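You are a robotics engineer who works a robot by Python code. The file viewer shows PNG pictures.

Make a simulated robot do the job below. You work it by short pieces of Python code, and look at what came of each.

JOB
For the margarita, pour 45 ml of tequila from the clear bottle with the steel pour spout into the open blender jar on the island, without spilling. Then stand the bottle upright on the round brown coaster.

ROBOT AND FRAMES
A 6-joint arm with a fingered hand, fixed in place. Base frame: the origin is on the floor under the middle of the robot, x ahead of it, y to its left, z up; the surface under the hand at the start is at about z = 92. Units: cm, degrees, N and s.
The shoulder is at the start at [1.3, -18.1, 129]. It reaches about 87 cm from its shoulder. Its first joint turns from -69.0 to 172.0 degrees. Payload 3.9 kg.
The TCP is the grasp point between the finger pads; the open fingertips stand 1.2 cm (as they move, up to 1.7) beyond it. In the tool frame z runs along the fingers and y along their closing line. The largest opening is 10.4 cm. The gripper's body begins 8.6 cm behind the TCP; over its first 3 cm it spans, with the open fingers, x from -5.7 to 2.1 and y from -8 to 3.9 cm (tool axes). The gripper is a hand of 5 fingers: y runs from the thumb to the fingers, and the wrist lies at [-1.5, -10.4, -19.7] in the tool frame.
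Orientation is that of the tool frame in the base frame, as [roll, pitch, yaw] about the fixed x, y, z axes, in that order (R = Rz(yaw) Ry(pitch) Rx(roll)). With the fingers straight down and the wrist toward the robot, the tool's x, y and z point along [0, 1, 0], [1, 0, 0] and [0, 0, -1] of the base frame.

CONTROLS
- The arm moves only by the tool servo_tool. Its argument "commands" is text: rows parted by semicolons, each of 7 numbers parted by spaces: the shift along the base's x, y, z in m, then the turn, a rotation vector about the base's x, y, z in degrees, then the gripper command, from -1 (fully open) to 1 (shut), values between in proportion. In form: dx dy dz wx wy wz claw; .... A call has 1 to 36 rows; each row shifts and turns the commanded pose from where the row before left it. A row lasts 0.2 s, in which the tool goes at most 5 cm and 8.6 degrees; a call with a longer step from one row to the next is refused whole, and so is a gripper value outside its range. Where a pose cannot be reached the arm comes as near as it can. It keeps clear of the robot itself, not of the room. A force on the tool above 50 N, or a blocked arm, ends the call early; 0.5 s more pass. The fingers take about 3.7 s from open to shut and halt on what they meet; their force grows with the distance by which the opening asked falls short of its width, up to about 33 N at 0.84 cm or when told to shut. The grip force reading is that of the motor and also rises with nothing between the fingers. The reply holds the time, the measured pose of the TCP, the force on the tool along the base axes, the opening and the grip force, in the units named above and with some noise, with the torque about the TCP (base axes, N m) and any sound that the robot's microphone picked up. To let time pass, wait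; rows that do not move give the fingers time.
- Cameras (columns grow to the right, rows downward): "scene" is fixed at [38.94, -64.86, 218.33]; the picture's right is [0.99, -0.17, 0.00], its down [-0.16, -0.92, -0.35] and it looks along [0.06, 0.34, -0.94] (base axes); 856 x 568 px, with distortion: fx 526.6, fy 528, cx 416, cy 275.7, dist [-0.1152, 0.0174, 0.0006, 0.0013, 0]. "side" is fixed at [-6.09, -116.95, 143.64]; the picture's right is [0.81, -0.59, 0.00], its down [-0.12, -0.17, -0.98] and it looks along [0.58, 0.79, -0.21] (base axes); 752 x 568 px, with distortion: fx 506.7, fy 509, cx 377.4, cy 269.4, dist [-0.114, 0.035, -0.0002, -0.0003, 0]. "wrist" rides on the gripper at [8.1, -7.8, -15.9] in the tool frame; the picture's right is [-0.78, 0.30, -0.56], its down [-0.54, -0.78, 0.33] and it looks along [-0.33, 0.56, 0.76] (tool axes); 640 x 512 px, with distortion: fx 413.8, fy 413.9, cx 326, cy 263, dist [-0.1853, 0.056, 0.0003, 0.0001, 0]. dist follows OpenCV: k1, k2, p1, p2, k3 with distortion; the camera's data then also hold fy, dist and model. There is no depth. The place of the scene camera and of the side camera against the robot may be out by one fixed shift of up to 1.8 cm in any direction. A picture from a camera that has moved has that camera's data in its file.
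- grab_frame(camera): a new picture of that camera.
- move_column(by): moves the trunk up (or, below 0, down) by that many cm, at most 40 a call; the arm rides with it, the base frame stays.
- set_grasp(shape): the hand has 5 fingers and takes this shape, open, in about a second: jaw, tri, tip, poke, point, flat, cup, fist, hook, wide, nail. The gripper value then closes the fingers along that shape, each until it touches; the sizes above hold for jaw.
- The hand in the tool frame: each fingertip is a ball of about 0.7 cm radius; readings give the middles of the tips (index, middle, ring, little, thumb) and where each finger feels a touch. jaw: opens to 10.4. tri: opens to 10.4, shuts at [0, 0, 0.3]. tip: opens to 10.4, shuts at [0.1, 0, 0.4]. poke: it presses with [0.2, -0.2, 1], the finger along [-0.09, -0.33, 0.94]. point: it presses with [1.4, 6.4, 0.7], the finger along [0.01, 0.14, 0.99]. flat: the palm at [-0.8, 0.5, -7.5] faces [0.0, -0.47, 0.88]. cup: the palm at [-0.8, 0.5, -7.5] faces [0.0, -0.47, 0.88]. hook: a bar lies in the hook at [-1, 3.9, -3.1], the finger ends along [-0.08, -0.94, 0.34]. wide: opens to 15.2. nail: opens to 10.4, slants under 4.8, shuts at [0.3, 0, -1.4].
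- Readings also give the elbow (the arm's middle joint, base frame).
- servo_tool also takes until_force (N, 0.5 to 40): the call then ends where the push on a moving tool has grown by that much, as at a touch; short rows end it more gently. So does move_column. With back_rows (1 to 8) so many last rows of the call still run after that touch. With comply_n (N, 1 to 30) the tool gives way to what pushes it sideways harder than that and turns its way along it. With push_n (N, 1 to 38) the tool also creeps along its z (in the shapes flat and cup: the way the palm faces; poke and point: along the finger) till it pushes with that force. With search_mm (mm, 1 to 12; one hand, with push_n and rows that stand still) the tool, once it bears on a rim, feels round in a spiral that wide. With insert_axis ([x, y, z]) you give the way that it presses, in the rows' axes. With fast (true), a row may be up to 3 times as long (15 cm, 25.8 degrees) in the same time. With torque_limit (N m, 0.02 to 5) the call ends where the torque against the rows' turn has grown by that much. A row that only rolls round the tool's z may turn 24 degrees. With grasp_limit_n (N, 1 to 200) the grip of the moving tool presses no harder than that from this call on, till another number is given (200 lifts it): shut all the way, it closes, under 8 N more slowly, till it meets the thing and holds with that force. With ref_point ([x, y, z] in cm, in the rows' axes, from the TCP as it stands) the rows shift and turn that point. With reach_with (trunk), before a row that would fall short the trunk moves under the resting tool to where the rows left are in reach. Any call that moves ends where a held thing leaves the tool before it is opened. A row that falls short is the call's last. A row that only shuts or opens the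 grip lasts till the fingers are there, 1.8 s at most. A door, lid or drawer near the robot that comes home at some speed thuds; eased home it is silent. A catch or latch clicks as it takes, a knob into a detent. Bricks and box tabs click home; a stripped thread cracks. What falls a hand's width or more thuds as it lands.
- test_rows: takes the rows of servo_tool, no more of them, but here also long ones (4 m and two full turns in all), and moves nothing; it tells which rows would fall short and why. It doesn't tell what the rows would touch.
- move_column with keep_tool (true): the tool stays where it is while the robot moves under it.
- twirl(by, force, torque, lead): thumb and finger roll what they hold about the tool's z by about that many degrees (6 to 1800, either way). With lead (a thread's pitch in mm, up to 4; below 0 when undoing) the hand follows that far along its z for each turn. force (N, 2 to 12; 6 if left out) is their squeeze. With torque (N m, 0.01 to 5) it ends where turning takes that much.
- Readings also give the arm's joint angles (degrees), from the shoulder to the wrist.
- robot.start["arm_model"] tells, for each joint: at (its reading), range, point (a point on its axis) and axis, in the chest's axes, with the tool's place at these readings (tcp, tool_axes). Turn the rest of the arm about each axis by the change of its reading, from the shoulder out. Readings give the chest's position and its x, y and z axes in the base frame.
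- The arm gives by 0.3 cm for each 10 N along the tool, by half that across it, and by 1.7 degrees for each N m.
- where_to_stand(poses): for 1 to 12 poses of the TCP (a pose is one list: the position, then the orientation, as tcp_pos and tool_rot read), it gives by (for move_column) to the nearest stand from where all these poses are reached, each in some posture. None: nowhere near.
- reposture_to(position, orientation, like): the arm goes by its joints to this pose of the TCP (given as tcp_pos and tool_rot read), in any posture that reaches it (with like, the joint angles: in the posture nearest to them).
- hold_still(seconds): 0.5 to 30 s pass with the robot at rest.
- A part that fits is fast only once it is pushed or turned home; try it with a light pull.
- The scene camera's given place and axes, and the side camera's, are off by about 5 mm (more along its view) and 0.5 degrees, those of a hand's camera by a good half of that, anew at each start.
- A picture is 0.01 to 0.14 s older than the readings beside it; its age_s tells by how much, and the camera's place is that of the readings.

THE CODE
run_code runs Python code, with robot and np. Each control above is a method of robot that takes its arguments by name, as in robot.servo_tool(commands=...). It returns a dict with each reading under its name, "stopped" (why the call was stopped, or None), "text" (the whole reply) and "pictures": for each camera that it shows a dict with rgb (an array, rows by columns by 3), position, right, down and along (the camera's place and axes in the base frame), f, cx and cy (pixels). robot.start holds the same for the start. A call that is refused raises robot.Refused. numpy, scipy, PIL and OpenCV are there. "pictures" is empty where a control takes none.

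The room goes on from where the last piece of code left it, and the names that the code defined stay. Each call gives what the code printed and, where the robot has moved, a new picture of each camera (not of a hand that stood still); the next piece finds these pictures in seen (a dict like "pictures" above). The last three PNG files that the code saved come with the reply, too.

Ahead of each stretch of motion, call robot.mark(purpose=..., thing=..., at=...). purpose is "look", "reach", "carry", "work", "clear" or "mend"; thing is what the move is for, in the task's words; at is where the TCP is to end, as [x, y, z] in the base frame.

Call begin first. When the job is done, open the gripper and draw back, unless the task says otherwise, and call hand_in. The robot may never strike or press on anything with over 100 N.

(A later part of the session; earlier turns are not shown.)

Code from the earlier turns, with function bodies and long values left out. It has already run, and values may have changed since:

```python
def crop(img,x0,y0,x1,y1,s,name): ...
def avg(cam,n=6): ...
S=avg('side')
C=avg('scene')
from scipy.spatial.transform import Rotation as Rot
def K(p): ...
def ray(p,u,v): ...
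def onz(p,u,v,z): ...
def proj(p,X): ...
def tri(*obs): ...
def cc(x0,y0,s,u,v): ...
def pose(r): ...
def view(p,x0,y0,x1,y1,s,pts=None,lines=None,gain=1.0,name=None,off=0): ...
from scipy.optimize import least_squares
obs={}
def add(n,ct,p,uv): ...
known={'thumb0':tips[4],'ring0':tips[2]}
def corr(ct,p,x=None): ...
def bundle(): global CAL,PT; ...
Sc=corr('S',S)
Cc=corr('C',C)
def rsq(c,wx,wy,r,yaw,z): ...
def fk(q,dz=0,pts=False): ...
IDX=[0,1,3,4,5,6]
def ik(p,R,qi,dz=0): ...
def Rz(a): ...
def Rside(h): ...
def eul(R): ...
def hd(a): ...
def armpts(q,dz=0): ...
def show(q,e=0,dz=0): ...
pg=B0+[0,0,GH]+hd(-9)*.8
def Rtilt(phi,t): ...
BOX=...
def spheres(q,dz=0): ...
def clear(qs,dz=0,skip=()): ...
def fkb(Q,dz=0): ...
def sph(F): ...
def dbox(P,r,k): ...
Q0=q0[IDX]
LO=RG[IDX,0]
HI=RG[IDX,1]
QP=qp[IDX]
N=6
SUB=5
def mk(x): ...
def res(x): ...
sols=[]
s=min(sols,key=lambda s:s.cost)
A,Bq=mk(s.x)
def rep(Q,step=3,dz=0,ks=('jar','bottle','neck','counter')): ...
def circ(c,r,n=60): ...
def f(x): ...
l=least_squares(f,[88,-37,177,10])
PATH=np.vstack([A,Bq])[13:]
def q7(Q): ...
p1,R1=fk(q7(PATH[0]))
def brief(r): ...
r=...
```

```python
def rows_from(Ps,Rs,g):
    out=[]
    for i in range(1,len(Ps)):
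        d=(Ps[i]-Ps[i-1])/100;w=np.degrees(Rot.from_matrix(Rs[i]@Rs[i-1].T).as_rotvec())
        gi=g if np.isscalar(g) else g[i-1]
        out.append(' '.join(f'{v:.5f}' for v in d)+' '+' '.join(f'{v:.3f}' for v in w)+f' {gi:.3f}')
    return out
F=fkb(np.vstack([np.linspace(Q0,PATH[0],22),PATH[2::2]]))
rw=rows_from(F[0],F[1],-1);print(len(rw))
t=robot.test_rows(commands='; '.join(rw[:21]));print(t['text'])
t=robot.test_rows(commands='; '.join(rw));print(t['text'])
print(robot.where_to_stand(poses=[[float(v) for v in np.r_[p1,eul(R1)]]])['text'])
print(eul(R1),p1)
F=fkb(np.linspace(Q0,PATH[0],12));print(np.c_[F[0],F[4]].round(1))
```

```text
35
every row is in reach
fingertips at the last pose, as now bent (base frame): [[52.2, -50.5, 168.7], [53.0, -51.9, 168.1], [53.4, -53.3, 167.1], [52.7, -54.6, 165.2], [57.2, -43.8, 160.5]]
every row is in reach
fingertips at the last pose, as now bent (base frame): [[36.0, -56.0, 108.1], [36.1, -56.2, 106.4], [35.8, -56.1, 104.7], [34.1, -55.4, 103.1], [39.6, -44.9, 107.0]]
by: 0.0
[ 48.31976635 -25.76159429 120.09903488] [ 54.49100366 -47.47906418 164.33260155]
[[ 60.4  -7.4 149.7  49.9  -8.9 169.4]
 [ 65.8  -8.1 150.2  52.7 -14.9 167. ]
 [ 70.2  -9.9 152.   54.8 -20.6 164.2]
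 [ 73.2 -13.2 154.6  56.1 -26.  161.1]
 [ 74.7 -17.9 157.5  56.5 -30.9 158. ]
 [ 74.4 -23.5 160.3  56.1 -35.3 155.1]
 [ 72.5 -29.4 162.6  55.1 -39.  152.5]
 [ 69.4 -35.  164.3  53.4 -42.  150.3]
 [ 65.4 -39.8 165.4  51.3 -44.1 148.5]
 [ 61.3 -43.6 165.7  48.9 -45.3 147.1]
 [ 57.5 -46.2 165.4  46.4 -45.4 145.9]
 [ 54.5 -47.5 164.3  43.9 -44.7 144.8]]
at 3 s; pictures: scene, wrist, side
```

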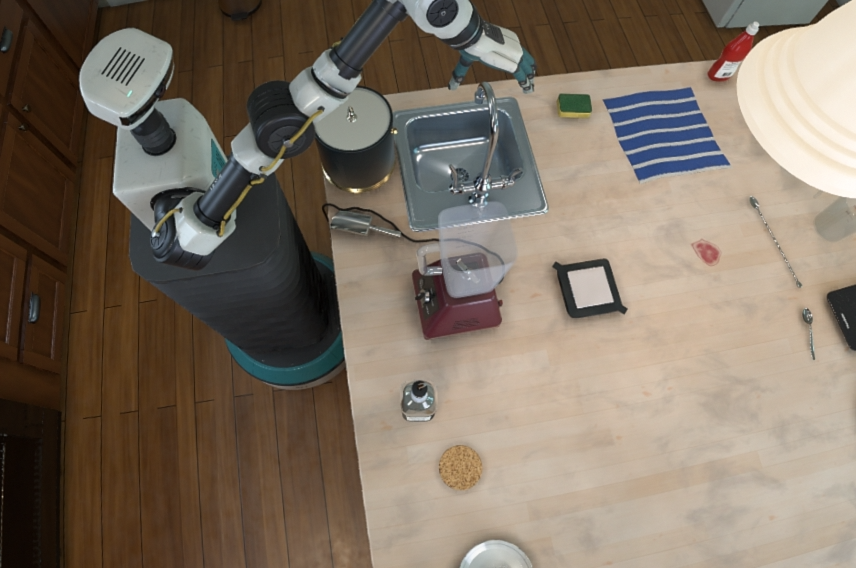

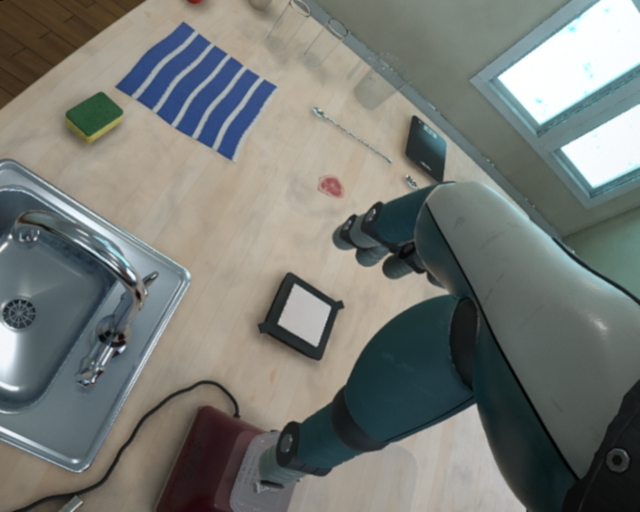

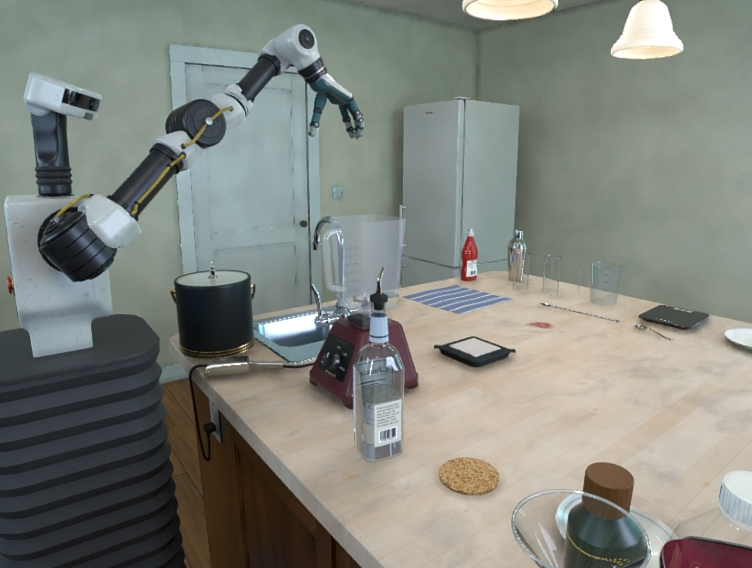

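```python
from scipy.interpolate import BSpline, CubicSpline
def bs(Cp,n=61):
    m=len(Cp);k=3;t=np.r_[[0]*k,np.linspace(0,1,m-k+1),[1]*k];return BSpline(t,Cp,k)(np.linspace(0,1,n))
NC=7
def res(x):
    Q=bs(np.vstack([Q0,x.reshape(NC,6),QP]));F=fkb(Q);P,r=sph(F)
    o=[np.diff(Q,axis=0).ravel()*.13,np.diff(F[0],axis=0).ravel()*1.4,np.diff(F[1],axis=0).ravel()*25,np.diff(F[0],2,axis=0).ravel()*5]
    for k in BOX:
        m=np.full(len(Q),7.)
        if k in('bottle','neck'): m=np.linspace(24,0,len(Q)).clip(0,3.5)
        o.append((np.maximum(0,m[:,None]-dbox(P,r,k))*3).ravel())
    o+=[np.maximum(0,Q[5:]-(HI-8)).ravel(),np.maximum(0,(LO+8)-Q[5:]).ravel(),np.maximum(0,.2-F[5][34:])*100,np.maximum(0,.2+F[5][5:24])*100]
    return np.concatenate(o)
allq=np.vstack([np.linspace(Q0,PATH[0],30),PATH[1:]])
s=least_squares(res,allq[np.linspace(0,len(allq)-1,NC+2).astype(int)[1:-1]].ravel(),max_nfev=80)
CP=np.vstack([Q0,s.x.reshape(NC,6),QP]);rep(bs(CP),4)
def resample(Q,vp=4.,vr=7.,vq=9.,ease=(2,2),dz=0):
    F=fkb(Q,dz);dr=np.degrees(Rot.from_matrix(F[1][1:]@F[1][:-1].transpose(0,2,1)).magnitude())
    c=np.r_[0,np.cumsum(np.max([np.linalg.norm(np.diff(F[0],axis=0),axis=1)/vp,dr/vr,np.abs(np.diff(Q,axis=0)).max(1)/vq],0))]
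    a=list(np.arange(1,ease[0]+1)/(ease[0]+1));b=list(np.arange(ease[1],0,-1)/(ease[1]+1))
    w=np.array(a+[1]*max(0,int(np.ceil(c[-1]-sum(a)-sum(b))))+b);u=np.r_[0,np.cumsum(w)]/w.sum()*c[-1]
    return np.array([np.interp(u,c,Q[:,j]) for j in range(6)]).T
QA=resample(bs(CP,300));F=fkb(QA);rw=rows_from(F[0],F[1],-1);print(len(rw))
ii=list(range(30))+list(np.linspace(30,len(QA)-1,7).astype(int)) if len(QA)>37 else list(range(len(QA)))
print(robot.test_rows(commands='; '.join(rows_from(F[0][ii],F[1][ii],-1)))['text'])
```

```text
0 [127. -14.   8.  -0. -97.  14.] [ 60.4  -7.4 149.7] x [-0.  1. -0.] z [ 0. -0. -1.] 0.1 [20.2, 50.7, 44.4, 54.2]
4 [ 111.   -7.   41.    5. -106.    8.] [ 61.8 -12.3 150.4] x [-0.1   0.99  0.1 ] z [ 0.13  0.11 -0.99] -1.04 [15.7, 42.1, 36.5, 47.1]
8 [  97.    1.   70.   18. -106.    8.] [ 61.9 -17.1 150.3] x [-0.21  0.96  0.19] z [ 0.35  0.26 -0.9 ] -1.36 [8.5, 33.2, 28.8, 39.5]
12 [ 85.  12.  89.  33. -97.  10.] [ 61.2 -21.9 149.7] x [-0.31  0.92  0.22] z [ 0.54  0.36 -0.76] -1.23 [6.9, 24.0, 21.4, 32.5]
16 [ 73.  26.  98.  51. -79.  11.] [ 60.5 -26.5 148.8] x [-0.41  0.88  0.22] z [ 0.67  0.46 -0.58] -1.02 [8.1, 15.6, 14.9, 26.7]
20 [ 59.  42. 103.  69. -53.   9.] [ 58.9 -30.7 147.6] x [-0.51  0.84  0.21] z [ 0.75  0.55 -0.38] -0.67 [10.3, 13.2, 11.6, 22.6]
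24 [ 42.  57. 107.  87. -21.   2.] [ 56.4 -34.  146.3] x [-0.55  0.81  0.19] z [ 0.8   0.58 -0.14] -0.21 [8.5, 16.8, 9.0, 23.6]
28 [ 25.  70. 113. 103.  12.  -7.] [ 54.1 -37.2 145. ] x [-0.5   0.84  0.23] z [0.87 0.49 0.1 ] 0.1 [7.5, 16.5, 4.1, 28.9]
32 [ 12.  78. 119. 114.  43. -16.] [ 51.8 -40.2 143.2] x [-0.38  0.86  0.33] z [0.91 0.29 0.29] 0.19 [7.1, 12.3, 3.9, 31.3]
36 [  3.  81. 126. 120.  68. -21.] [ 48.5 -42.9 140.7] x [-0.26  0.84  0.47] z [0.91 0.06 0.4 ] 0.2 [7.0, 10.5, 5.4, 27.6]
40 [ -3.  80. 131. 122.  87. -23.] [ 44.7 -45.1 136.7] x [-0.18  0.77  0.61] z [ 0.88 -0.15  0.44] 0.2 [7.0, 10.5, 3.8, 24.0]
44 [-10.  78. 135. 122.  99. -22.] [ 41.3 -46.7 131.4] x [-0.13  0.67  0.73] z [ 0.86 -0.29  0.42] 0.2 [8.2, 9.8, 4.4, 20.1]
48 [-18.  76. 136. 123. 106. -16.] [ 38.8 -48.  125.4] x [-0.11  0.55  0.82] z [ 0.86 -0.37  0.36] 0.2 [9.6, 7.2, 3.4, 16.2]
52 [-24.  75. 136. 129. 107.  -6.] [ 37.7 -48.9 118.9] x [-0.1   0.4   0.91] z [ 0.89 -0.38  0.26] 0.23 [10.6, 5.0, 4.3, 13.0]
56 [-28.  74. 133. 140. 102.   6.] [ 37.3 -49.7 111.9] x [-0.06  0.2   0.98] z [ 0.93 -0.35  0.12] 0.27 [11.3, 1.9, 4.3, 10.6]
60 [-32.  73. 129. 147.  93.  15.] [ 37.1 -50.4 105. ] x [0. 0. 1.] z [ 0.96 -0.29 -0.  ] 0.34 [12.0, 1.4, 7.5, 7.0]
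min {'jar': 6.9, 'base': 8.5, 'bottle': 1.4, 'neck': 3.1, 'counter': 7.0, 'bucket': 31.0, 'faucet': 20.4, 'lamp': 22.0}
41
every row is in reach
fingertips at the last pose, as now bent (base frame): [[35.7, -56.1, 105.6], [35.8, -56.2, 103.9], [35.4, -56.1, 102.2], [33.6, -55.3, 100.7], [39.0, -44.8, 105.0]]
at 3 s; pictures: scene, wrist, side
```

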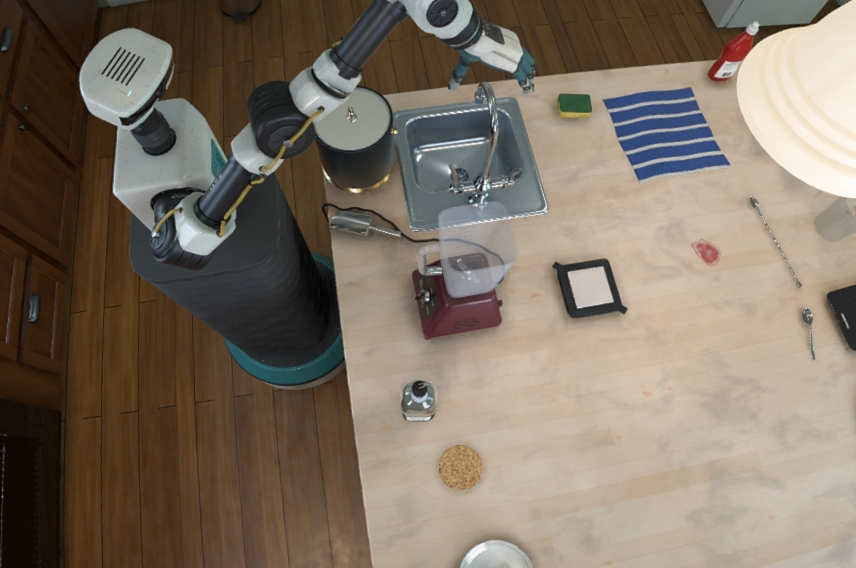

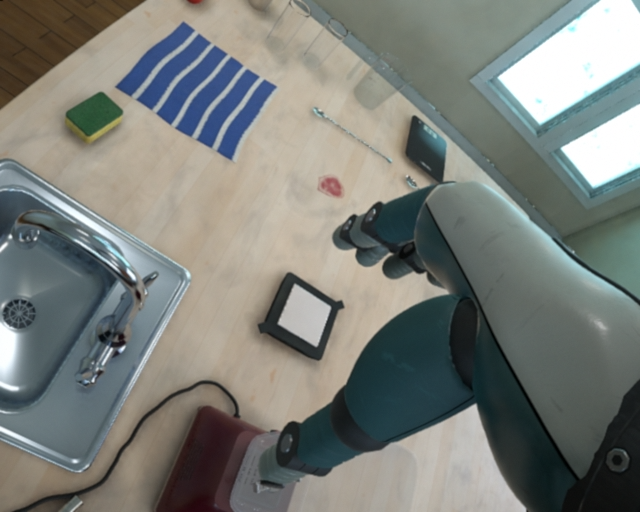

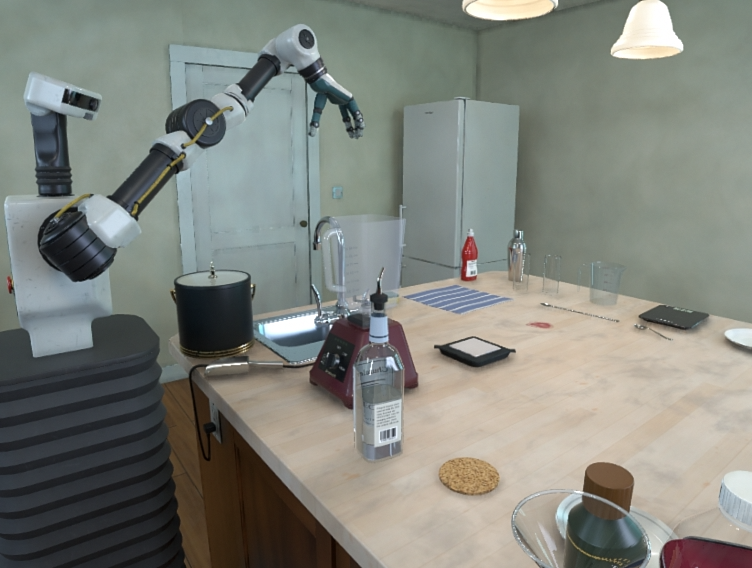

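```python
def res(x):
    Q=bs(np.vstack([Q0,x.reshape(NC,6),QP]));F=fkb(Q);P,r=sph(F)
    o=[np.diff(Q,axis=0).ravel()*.13,np.diff(F[0],axis=0).ravel()*1.4,np.diff(F[1],axis=0).ravel()*25,np.diff(F[0],2,axis=0).ravel()*5]
    for k in BOX:
        m=np.full(len(Q),7.5)
        if k in('bottle','neck'): m=np.interp(np.arange(61),[0,32,42,52,60],[10,10,4,3.5,0])
        if k=='counter': m[:]=5
        o.append((np.maximum(0,m[:,None]-dbox(P,r,k))*3).ravel())
    o+=[np.maximum(0,Q[5:]-(HI-8)).ravel(),np.maximum(0,(LO+8)-Q[5:]).ravel(),np.maximum(0,np.linspace(.35,.18,29)-F[5][32:])*100,np.maximum(0,.3+F[5][5:23])*100]
    return np.concatenate(o)
s=least_squares(res,s.x,max_nfev=80)
CP=np.vstack([Q0,s.x.reshape(NC,6),QP]);rep(bs(CP),4)
QA=resample(bs(CP,300),vq=10,vp=3.5);F=fkb(QA);print(len(QA))
ii=list(range(30))+list(np.linspace(30,len(QA)-1,7).astype(int)) if len(QA)>37 else list(range(len(QA)))
print(robot.test_rows(commands='; '.join(rows_from(F[0][ii],F[1][ii],-1)))['text'])
print(np.c_[np.arange(len(QA)),QA,F[0]][16:30].round())
```

```text
0 [127. -14.   8.  -0. -97.  14.] [ 60.4  -7.4 149.7] x [-0.  1. -0.] z [ 0. -0. -1.] 0.1 [20.2, 50.7, 44.4, 54.2]
4 [ 111.   -7.   45.    7. -107.    8.] [ 61.4 -12.5 151.8] x [-0.11  0.99  0.12] z [ 0.17  0.14 -0.98] -1.11 [15.4, 41.7, 36.1, 46.9]
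8 [  97.    3.   74.   22. -103.    9.] [ 61.1 -17.6 153.1] x [-0.25  0.94  0.22] z [ 0.44  0.31 -0.85] -1.36 [8.5, 32.3, 27.8, 39.5]
12 [ 84.  15.  91.  39. -88.  12.] [ 60.6 -22.3 153.8] x [-0.38  0.89  0.23] z [ 0.65  0.44 -0.62] -1.2 [7.4, 22.5, 19.8, 32.3]
16 [ 72.  29.  98.  57. -63.  10.] [ 59.9 -26.8 153.9] x [-0.51  0.84  0.21] z [ 0.75  0.55 -0.37] -0.93 [8.7, 14.8, 13.9, 26.5]
20 [ 61.  42. 100.  78. -36.   2.] [ 57.7 -31.2 154.7] x [-0.6   0.78  0.18] z [ 0.78  0.62 -0.08] -0.53 [11.0, 13.3, 11.2, 23.4]
24 [ 52.  51. 103. 101. -12. -13.] [ 54.8 -34.5 155.8] x [-0.62  0.77  0.15] z [0.78 0.59 0.2 ] -0.12 [11.8, 15.5, 11.0, 23.1]
28 [ 44.  58. 108. 123.  11. -30.] [ 52.8 -37.7 155.8] x [-0.55  0.8   0.26] z [0.81 0.43 0.39] 0.18 [9.2, 17.9, 9.9, 24.4]
32 [ 37.  65. 116. 139.  35. -40.] [ 51.2 -40.6 154. ] x [-0.42  0.79  0.45] z [0.87 0.21 0.44] 0.34 [7.5, 20.0, 10.4, 26.8]
36 [ 30.  70. 125. 146.  59. -42.] [ 48.9 -42.8 150.2] x [-0.29  0.71  0.64] z [ 0.91 -0.01  0.42] 0.35 [7.5, 20.8, 12.3, 29.4]
40 [ 22.  73. 132. 144.  80. -38.] [ 46.  -44.8 144.8] x [-0.2   0.62  0.76] z [ 0.9 -0.2  0.4] 0.31 [7.8, 19.3, 10.3, 30.8]
44 [ 10.  72. 135. 137.  95. -33.] [ 43.1 -47.  137.6] x [-0.15  0.54  0.83] z [ 0.85 -0.36  0.39] 0.27 [8.5, 15.7, 5.2, 28.4]
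48 [ -3.  70. 136. 130. 104. -24.] [ 40.4 -48.7 129.7] x [-0.13  0.46  0.88] z [ 0.82 -0.45  0.36] 0.26 [9.8, 9.3, 3.6, 21.7]
52 [-14.  71. 136. 133. 107. -11.] [ 38.7 -49.5 121.7] x [-0.12  0.35  0.93] z [ 0.85 -0.45  0.28] 0.25 [10.8, 5.5, 3.7, 16.0]
56 [-24.  74. 134. 143. 104.   4.] [ 37.8 -49.9 113.4] x [-0.06  0.17  0.98] z [ 0.91 -0.39  0.13] 0.27 [11.2, 1.7, 3.8, 12.0]
60 [-32.  73. 129. 147.  93.  15.] [ 37.1 -50.4 105. ] x [0. 0. 1.] z [ 0.96 -0.29 -0.  ] 0.34 [12.0, 1.4, 7.5, 7.0]
min {'jar': 7.3, 'base': 8.5, 'bottle': 1.4, 'neck': 3.2, 'counter': 7.0, 'bucket': 31.8, 'faucet': 20.4, 'lamp': 19.7}
42
every row is in reach
fingertips at the last pose, as now bent (base frame): [[35.7, -56.1, 105.6], [35.8, -56.2, 103.9], [35.4, -56.1, 102.2], [33.6, -55.3, 100.7], [39.0, -44.9, 105.0]]
[[ 16.  62.  41. 100.  77. -38.   3.  58. -31. 155.]
 [ 17.  58.  45. 101.  85. -28.  -2.  57. -32. 155.]
 [ 18.  54.  49. 102.  95. -18.  -9.  55. -34. 156.]
 [ 19.  51.  52. 104. 105.  -8. -16.  54. -35. 156.]
 [ 20.  47.  55. 106. 114.   2. -24.  53. -36. 156.]
 [ 21.  44.  58. 108. 123.  12. -31.  53. -38. 156.]
 [ 22.  41.  61. 111. 131.  21. -36.  52. -39. 155.]
 [ 23.  38.  64. 115. 137.  31. -40.  51. -40. 154.]
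 [ 24.  36.  66. 118. 141.  41. -42.  51. -41. 153.]
 [ 25.  33.  69. 122. 144.  51. -42.  50. -42. 152.]
 [ 26.  30.  71. 126. 146.  61. -42.  49. -43. 150.]
 [ 27.  26.  73. 129. 146.  71. -40.  47. -44. 147.]
 [ 28.  21.  73. 132. 144.  80. -38.  46. -45. 145.]
 [ 29.  16.  73. 134. 141.  88. -36.  45. -46. 142.]]
at 3 s; pictures: scene, wrist, side
```

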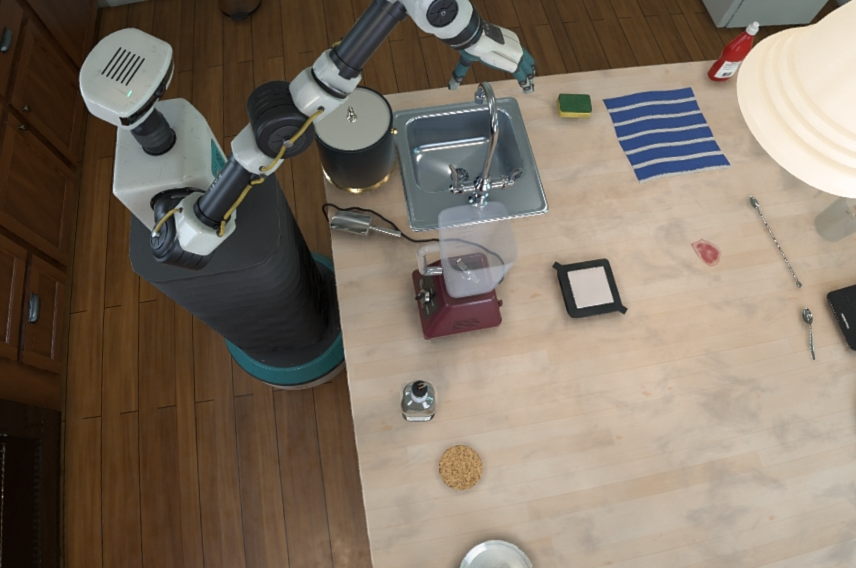

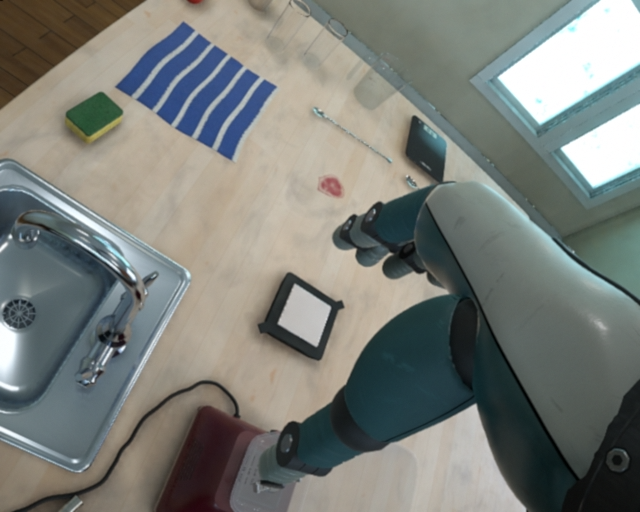

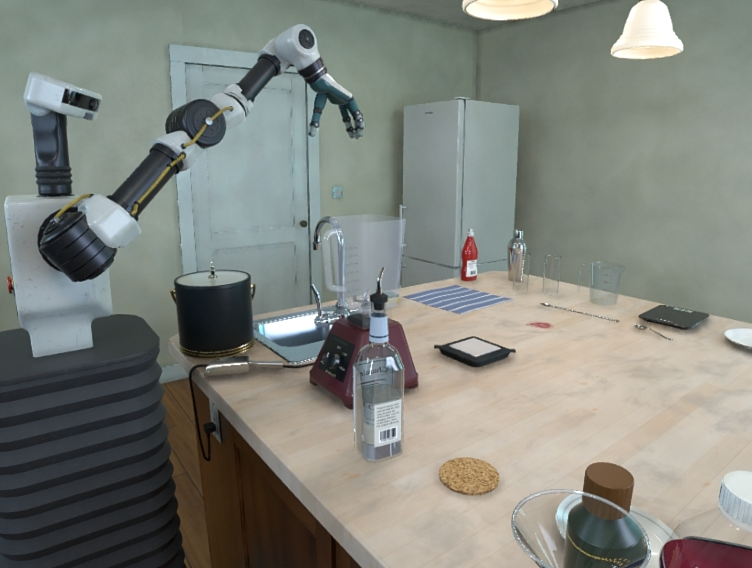

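```python
rw=rows_from(F[0],F[1],-1)
robot.mark(purpose='reach',thing='clear tequila bottle with the steel pour spout',at=[float(v) for v in pg.round(1)])
r=robot.servo_tool(commands='; '.join(rw[:27]))
brief(r);print(QA[27].round(1),F[0][27].round(2),eul(F[1][27]).round(1));print(r['pictures'].keys())
```

```text
{'stopped': None, 'time': 9.7, 'tcp_pos': [47.59, -43.94, 147.47], 'tool_rot': [54.5, -45.6, 109.7], 'ft_force': [-0.4, 0.4, 0.1], 'moment': [0.0, 0.02, 0.01], 'opening': 10.39, 'grip_force': 0.0, 'fingertips': [[0.57, 5.8, 0.28], [-1.14, 5.88, 0.38], [-2.84, 5.91, -0.04], [-4.27, 5.72, -1.94], [0.02, -5.88, 0.19]], 'joint angles': [27.3, 70.7, 0.0, 129.2, 145.9, 69.9, -42.4], "joints allow a turn about the tool's z of": [20.0, -40.0], 'trunk travel left (down, up)': [-39.2, 6.5], 'chest position': [-2.74, -0.48, 128.74]}
[ 26.   72.6 129.  145.9  70.7 -40.1] [ 47.38 -43.84 147.44] [ 54.6 -45.5 109.6]
dict_keys([])
at 10 s; pictures: scene, wrist, side
```

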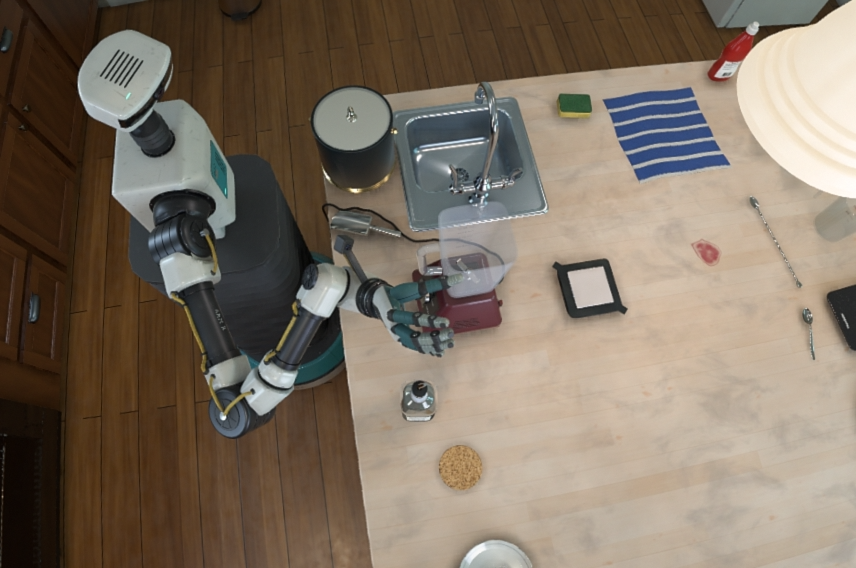

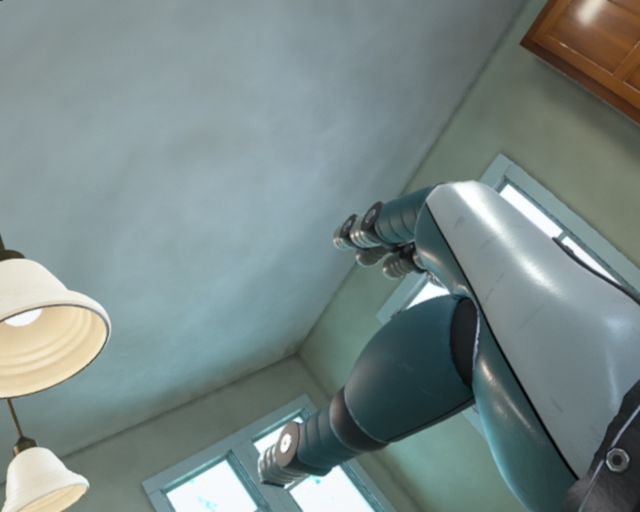

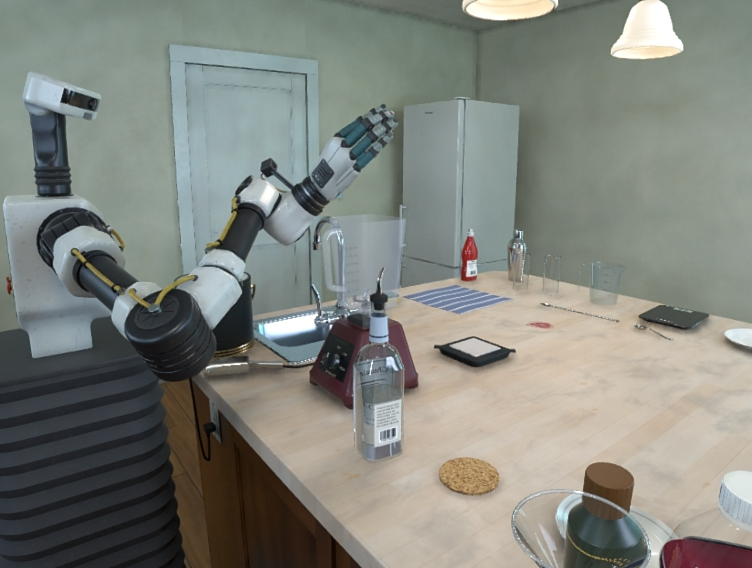

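```python
S1=avg('side',12);C1=avg('scene',8);r1=r
r=robot.servo_tool(commands='; '.join(rw[27:]))
brief(r);print(QA[-1].round(1),F[0][-1].round(2),eul(F[1][-1]).round(1))
def snap(r,n=6):
    d={'r':r,'S':avg('side',n),'C':avg('scene',n),'W':avg('wrist',n)};d['t'],d['R']=pose(r);d['W']['R']=d['R'];return d
V2=snap(r)
view(V2['W'],0,0,640,512,2,name='a.png');view(V2['S'],230,255,440,475,5,name='b.png');view(V2['C'],320,310,460,440,8,name='c.png');
```

```text
{'stopped': None, 'time': 12.9, 'tcp_pos': [36.99, -50.4, 104.97], 'tool_rot': [-4.8, -89.8, 167.6], 'ft_force': [0.1, 0.1, -0.2], 'moment': [-0.02, -0.01, 0.01], 'opening': 10.39, 'grip_force': 0.1, 'fingertips': [[0.57, 5.8, 0.28], [-1.14, 5.88, 0.38], [-2.84, 5.91, -0.04], [-4.27, 5.72, -1.94], [0.02, -5.88, 0.19]], 'joint angles': [-31.3, 71.2, 0.0, 129.9, 146.0, 92.9, 13.4], "joints allow a turn about the tool's z of": [10.0, -120.0], 'trunk travel left (down, up)': [-39.2, 6.5], 'chest position': [-2.68, -0.56, 128.86]}
solution.py:74: UserWarning: Gimbal lock detected. Setting third angle to zero since it is not possible to uniquely determine all angles.
[-32.1  72.8 129.2 147.   92.6  15.3] [ 37.06 -50.44 105.  ] [163. -90.   0.]
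at 13 s; pictures: scene, wrist, side, a.png, b.png, c.png
```

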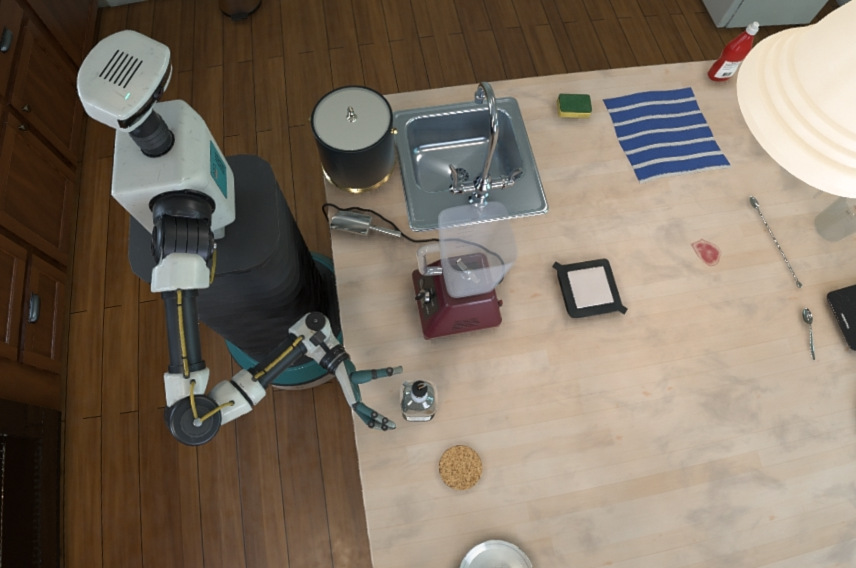

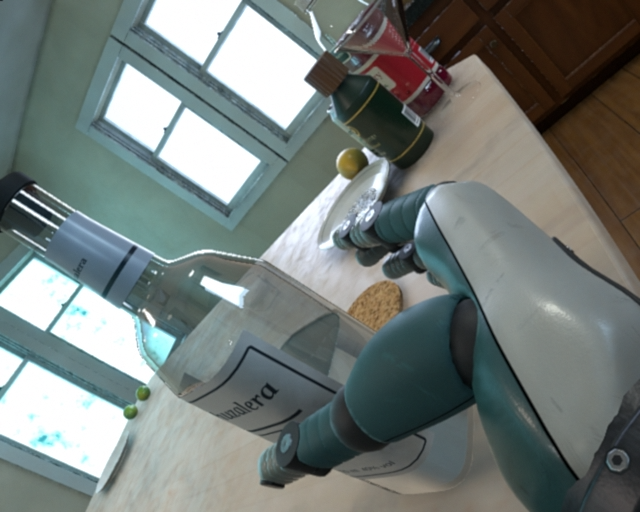

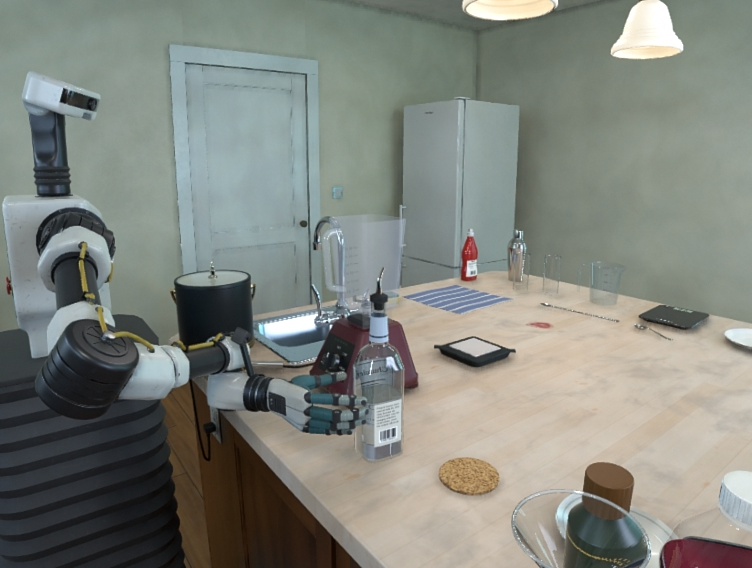

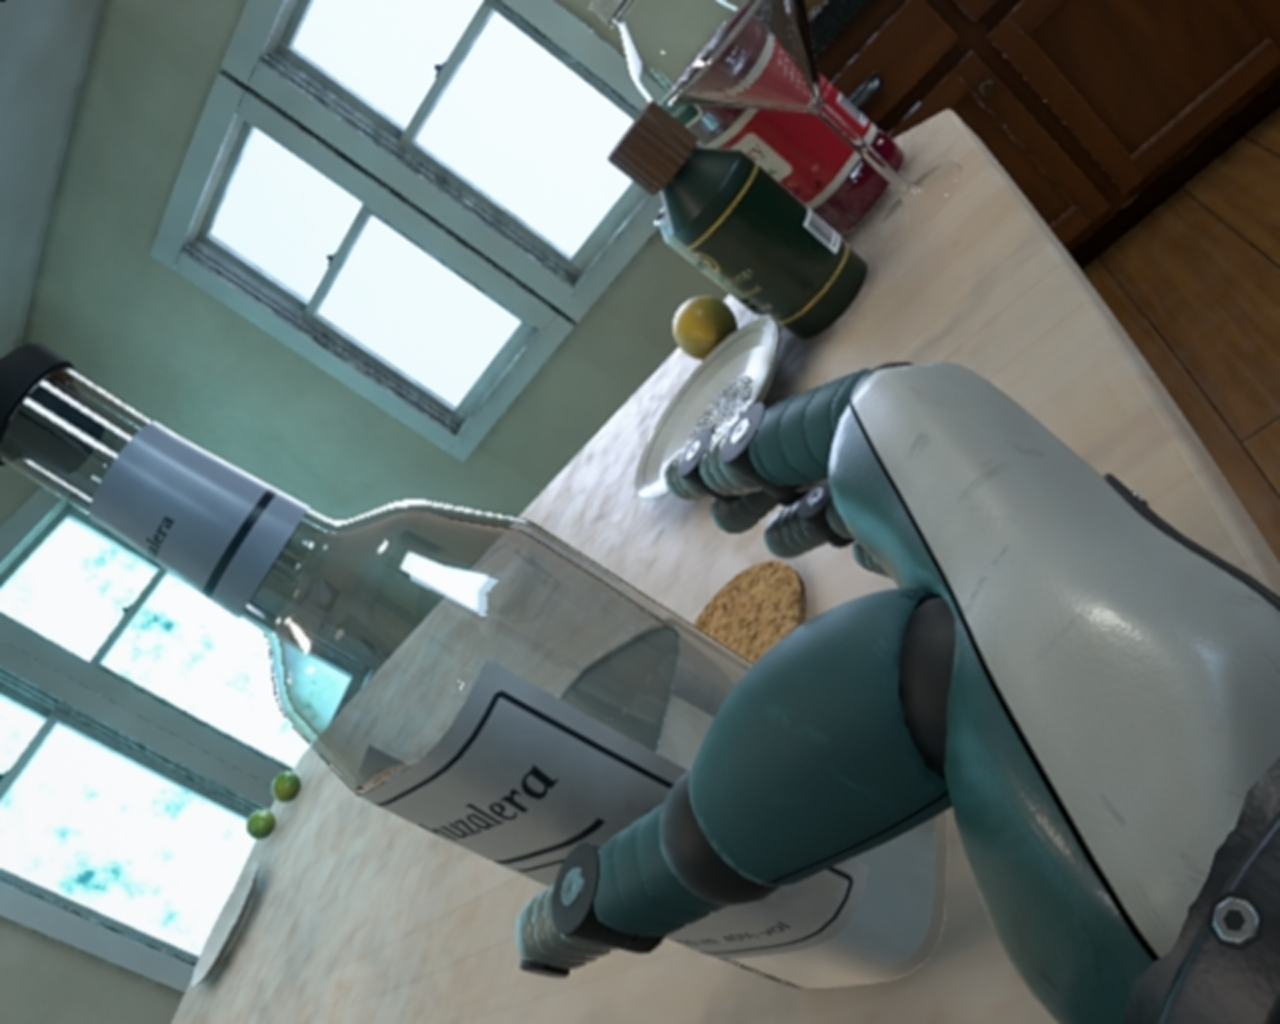

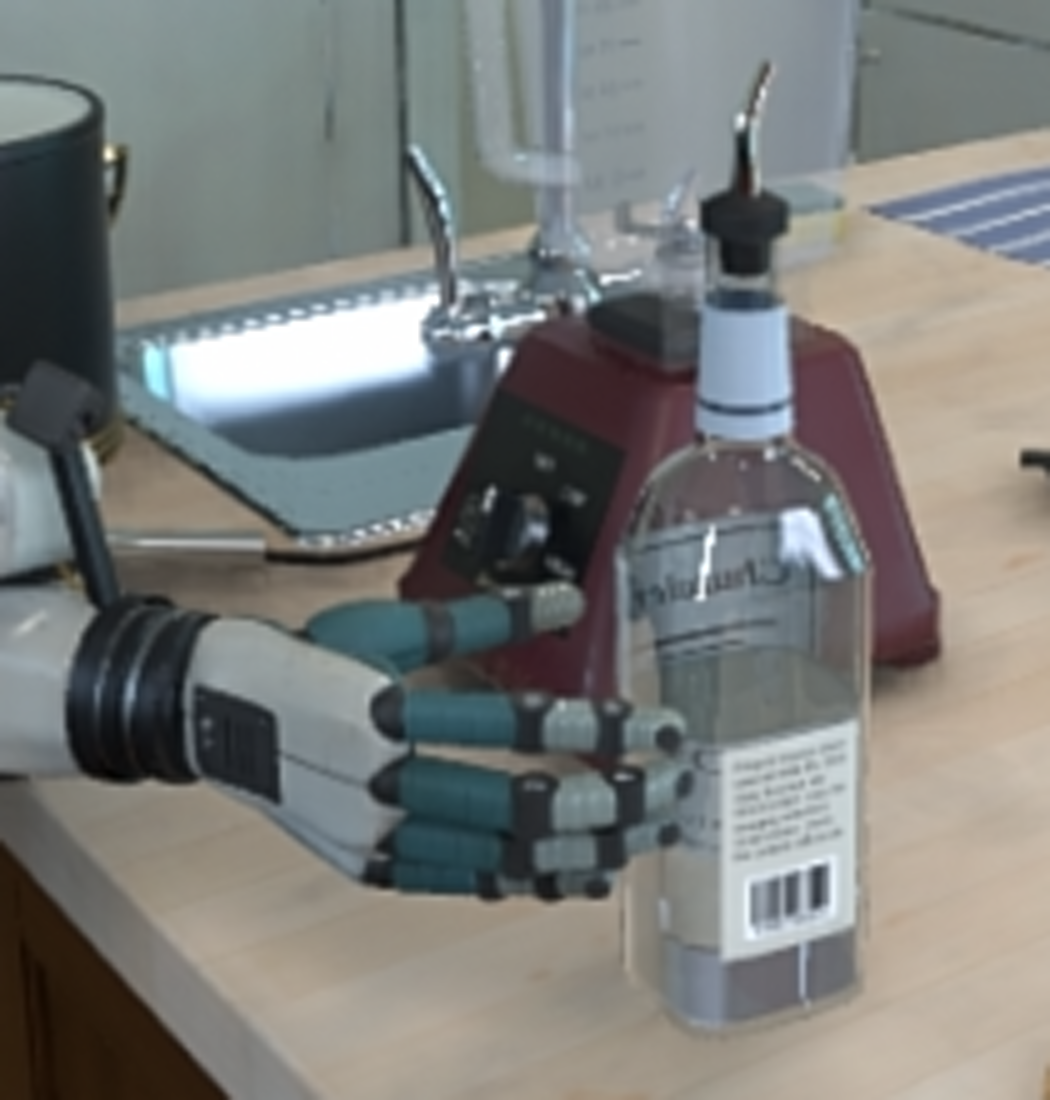

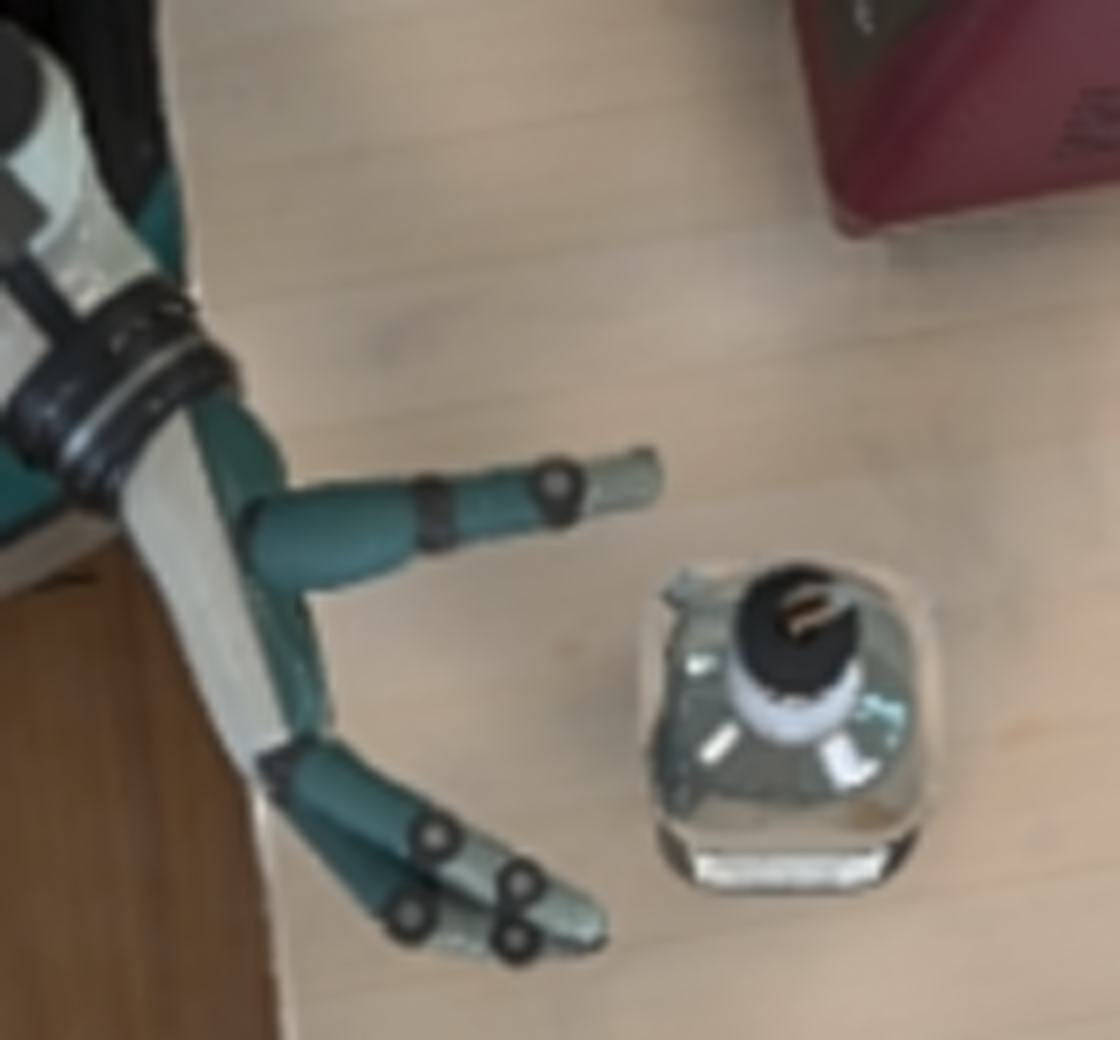

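```python
t2,R2=V2['t'],V2['R'];tp=t2+np.array(r['fingertips'])@R2.T
add('thumb2','S',S,cc(230,255,5,562,605));add('thumb2','C',C,cc(320,310,8,635,480));known['thumb2']=tp[4]
add('index2','S',S,cc(230,255,5,663,731));add('index2','C',C,cc(320,310,8,583,922));known['index2']=tp[0]
add('coaster','W',V2['W'],(373,310));obs['coaster'].pop()
bundle()
Sc=corr('S',S1);Cc=corr('C',C1);W2=corr('W',V2['W'])
for n,u,v,x in[('thCMC',280,545,.5),('thMCP',432,512,.3),('thIP',558,490,.2),('thTip',635,480,0),('ixMCP',298,773,1.2),('ixPIP',434,840,1.2),('ixDIP',521,886,1),('ixTip',583,922,.6),('midPIP',411,915,-.5),('midDIP',516,938,-.5),('palm',328,700,.5)]:
    print(n,(R2.T@(onz(Cc,*cc(320,310,8,u,v),t2[2]+x)-t2)).round(2))
bc=PT['cap'];print('bottle',R2.T@(bc-t2))
L=[rsq(bc,7.2,7.2,1.5,-9,z) for z in(92,108.8)]+[rsq(bc,6.6,6.6,1.3,-9,103.2),circ([bc[0],bc[1],120.4],1.5),circ(PT['coaster'],5)]
view(W2,0,150,500,512,3,lines=L,name='a.png',pts=tp);view(Sc,335,320,425,475,8,lines=L,name='b.png');
```

```text
d0 [ 85.23 -25.14  94.4 ] [[-0.1, -0.0], [0.1, 0.1], [-0.1, -0.1]]
d1 [ 94.96 -25.14  94.5 ] [[0.3, -0.2], [-0.2, -0.0], [-0.4, 0.1]]
d2 [ 95.04 -35.08  94.41] [[-0.6, -0.2], [0.3, 0.7], [-0.4, -0.6]]
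d3 [ 85.15 -35.05  94.4 ] [[0.1, -0.1], [-0.1, 0.2], [-0.3, -0.2]]
c0 [112.47  28.05  91.79] [[-0.3, -0.2], [0.4, 0.3], [-0.4, 0.1]]
c1 [142.83  29.37  91.81] [[0.0, -0.1], [-0.0, 0.3], [-0.3, -0.4]]
c2 [144.55   0.    91.63] [[0.7, -0.0], [-0.2, -0.7], [-0.2, 1.2]]
c3 [114.5   -1.6   91.58] [[0.1, 0.3], [-0.2, -0.4], [0.7, 0.1]]
stain [126.57 -25.21  91.85] [[-0.2, 0.1], [0.1, -0.3], [0.9, 0.4]]
coaster [ 49.41 -67.05  92.38] [[-0.2, -0.1], [0.2, 0.2]]
cap [ 42.02 -51.6  120.8 ] [[-0.2, -0.0], [0.2, 0.1]]
thumb0 [ 54.65  -7.68 149.32] [[0.1, 0.3], [0.0, -0.3]]
ring0 [ 66.5  -10.47 149.55] [[0.1, 0.1], [-0.1, -0.0]]
thumb2 [ 38.92 -44.76 105.03] [[-0.1, 0.1], [0.1, 0.3]]
index2 [ 35.62 -56.03 105.62] [[0.3, 0.3], [-0.6, -0.3]]
[[-0.02  0.14 -0.59]
 [-0.36  0.1  -0.17]
 [-0.1  -0.19  0.67]
 [-0.32 -0.39  0.2 ]
 [ 0.04 -0.09  0.15]
 [ 0.24  0.07  0.05]
 [-0.48 -0.18  0.29]]
thCMC [ 0.53 -2.87 -9.09]
thMCP [ 0.32 -4.36 -5.18]
thIP [ 0.2  -5.45 -1.89]
thTip [-0.   -6.04  0.13]
ixMCP [ 1.23  3.11 -7.5 ]
ixPIP [ 1.21  4.32 -3.67]
ixDIP [ 1.01  5.16 -1.24]
ixTip [0.6  5.82 0.49]
midPIP [-0.48  6.2  -4.11]
midDIP [-0.49  6.4  -1.26]
palm [ 0.53  1.03 -7.11]
bottle [15.81091165 -0.34222941  5.21269524]
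at 13 s; pictures: a.png, b.png
```

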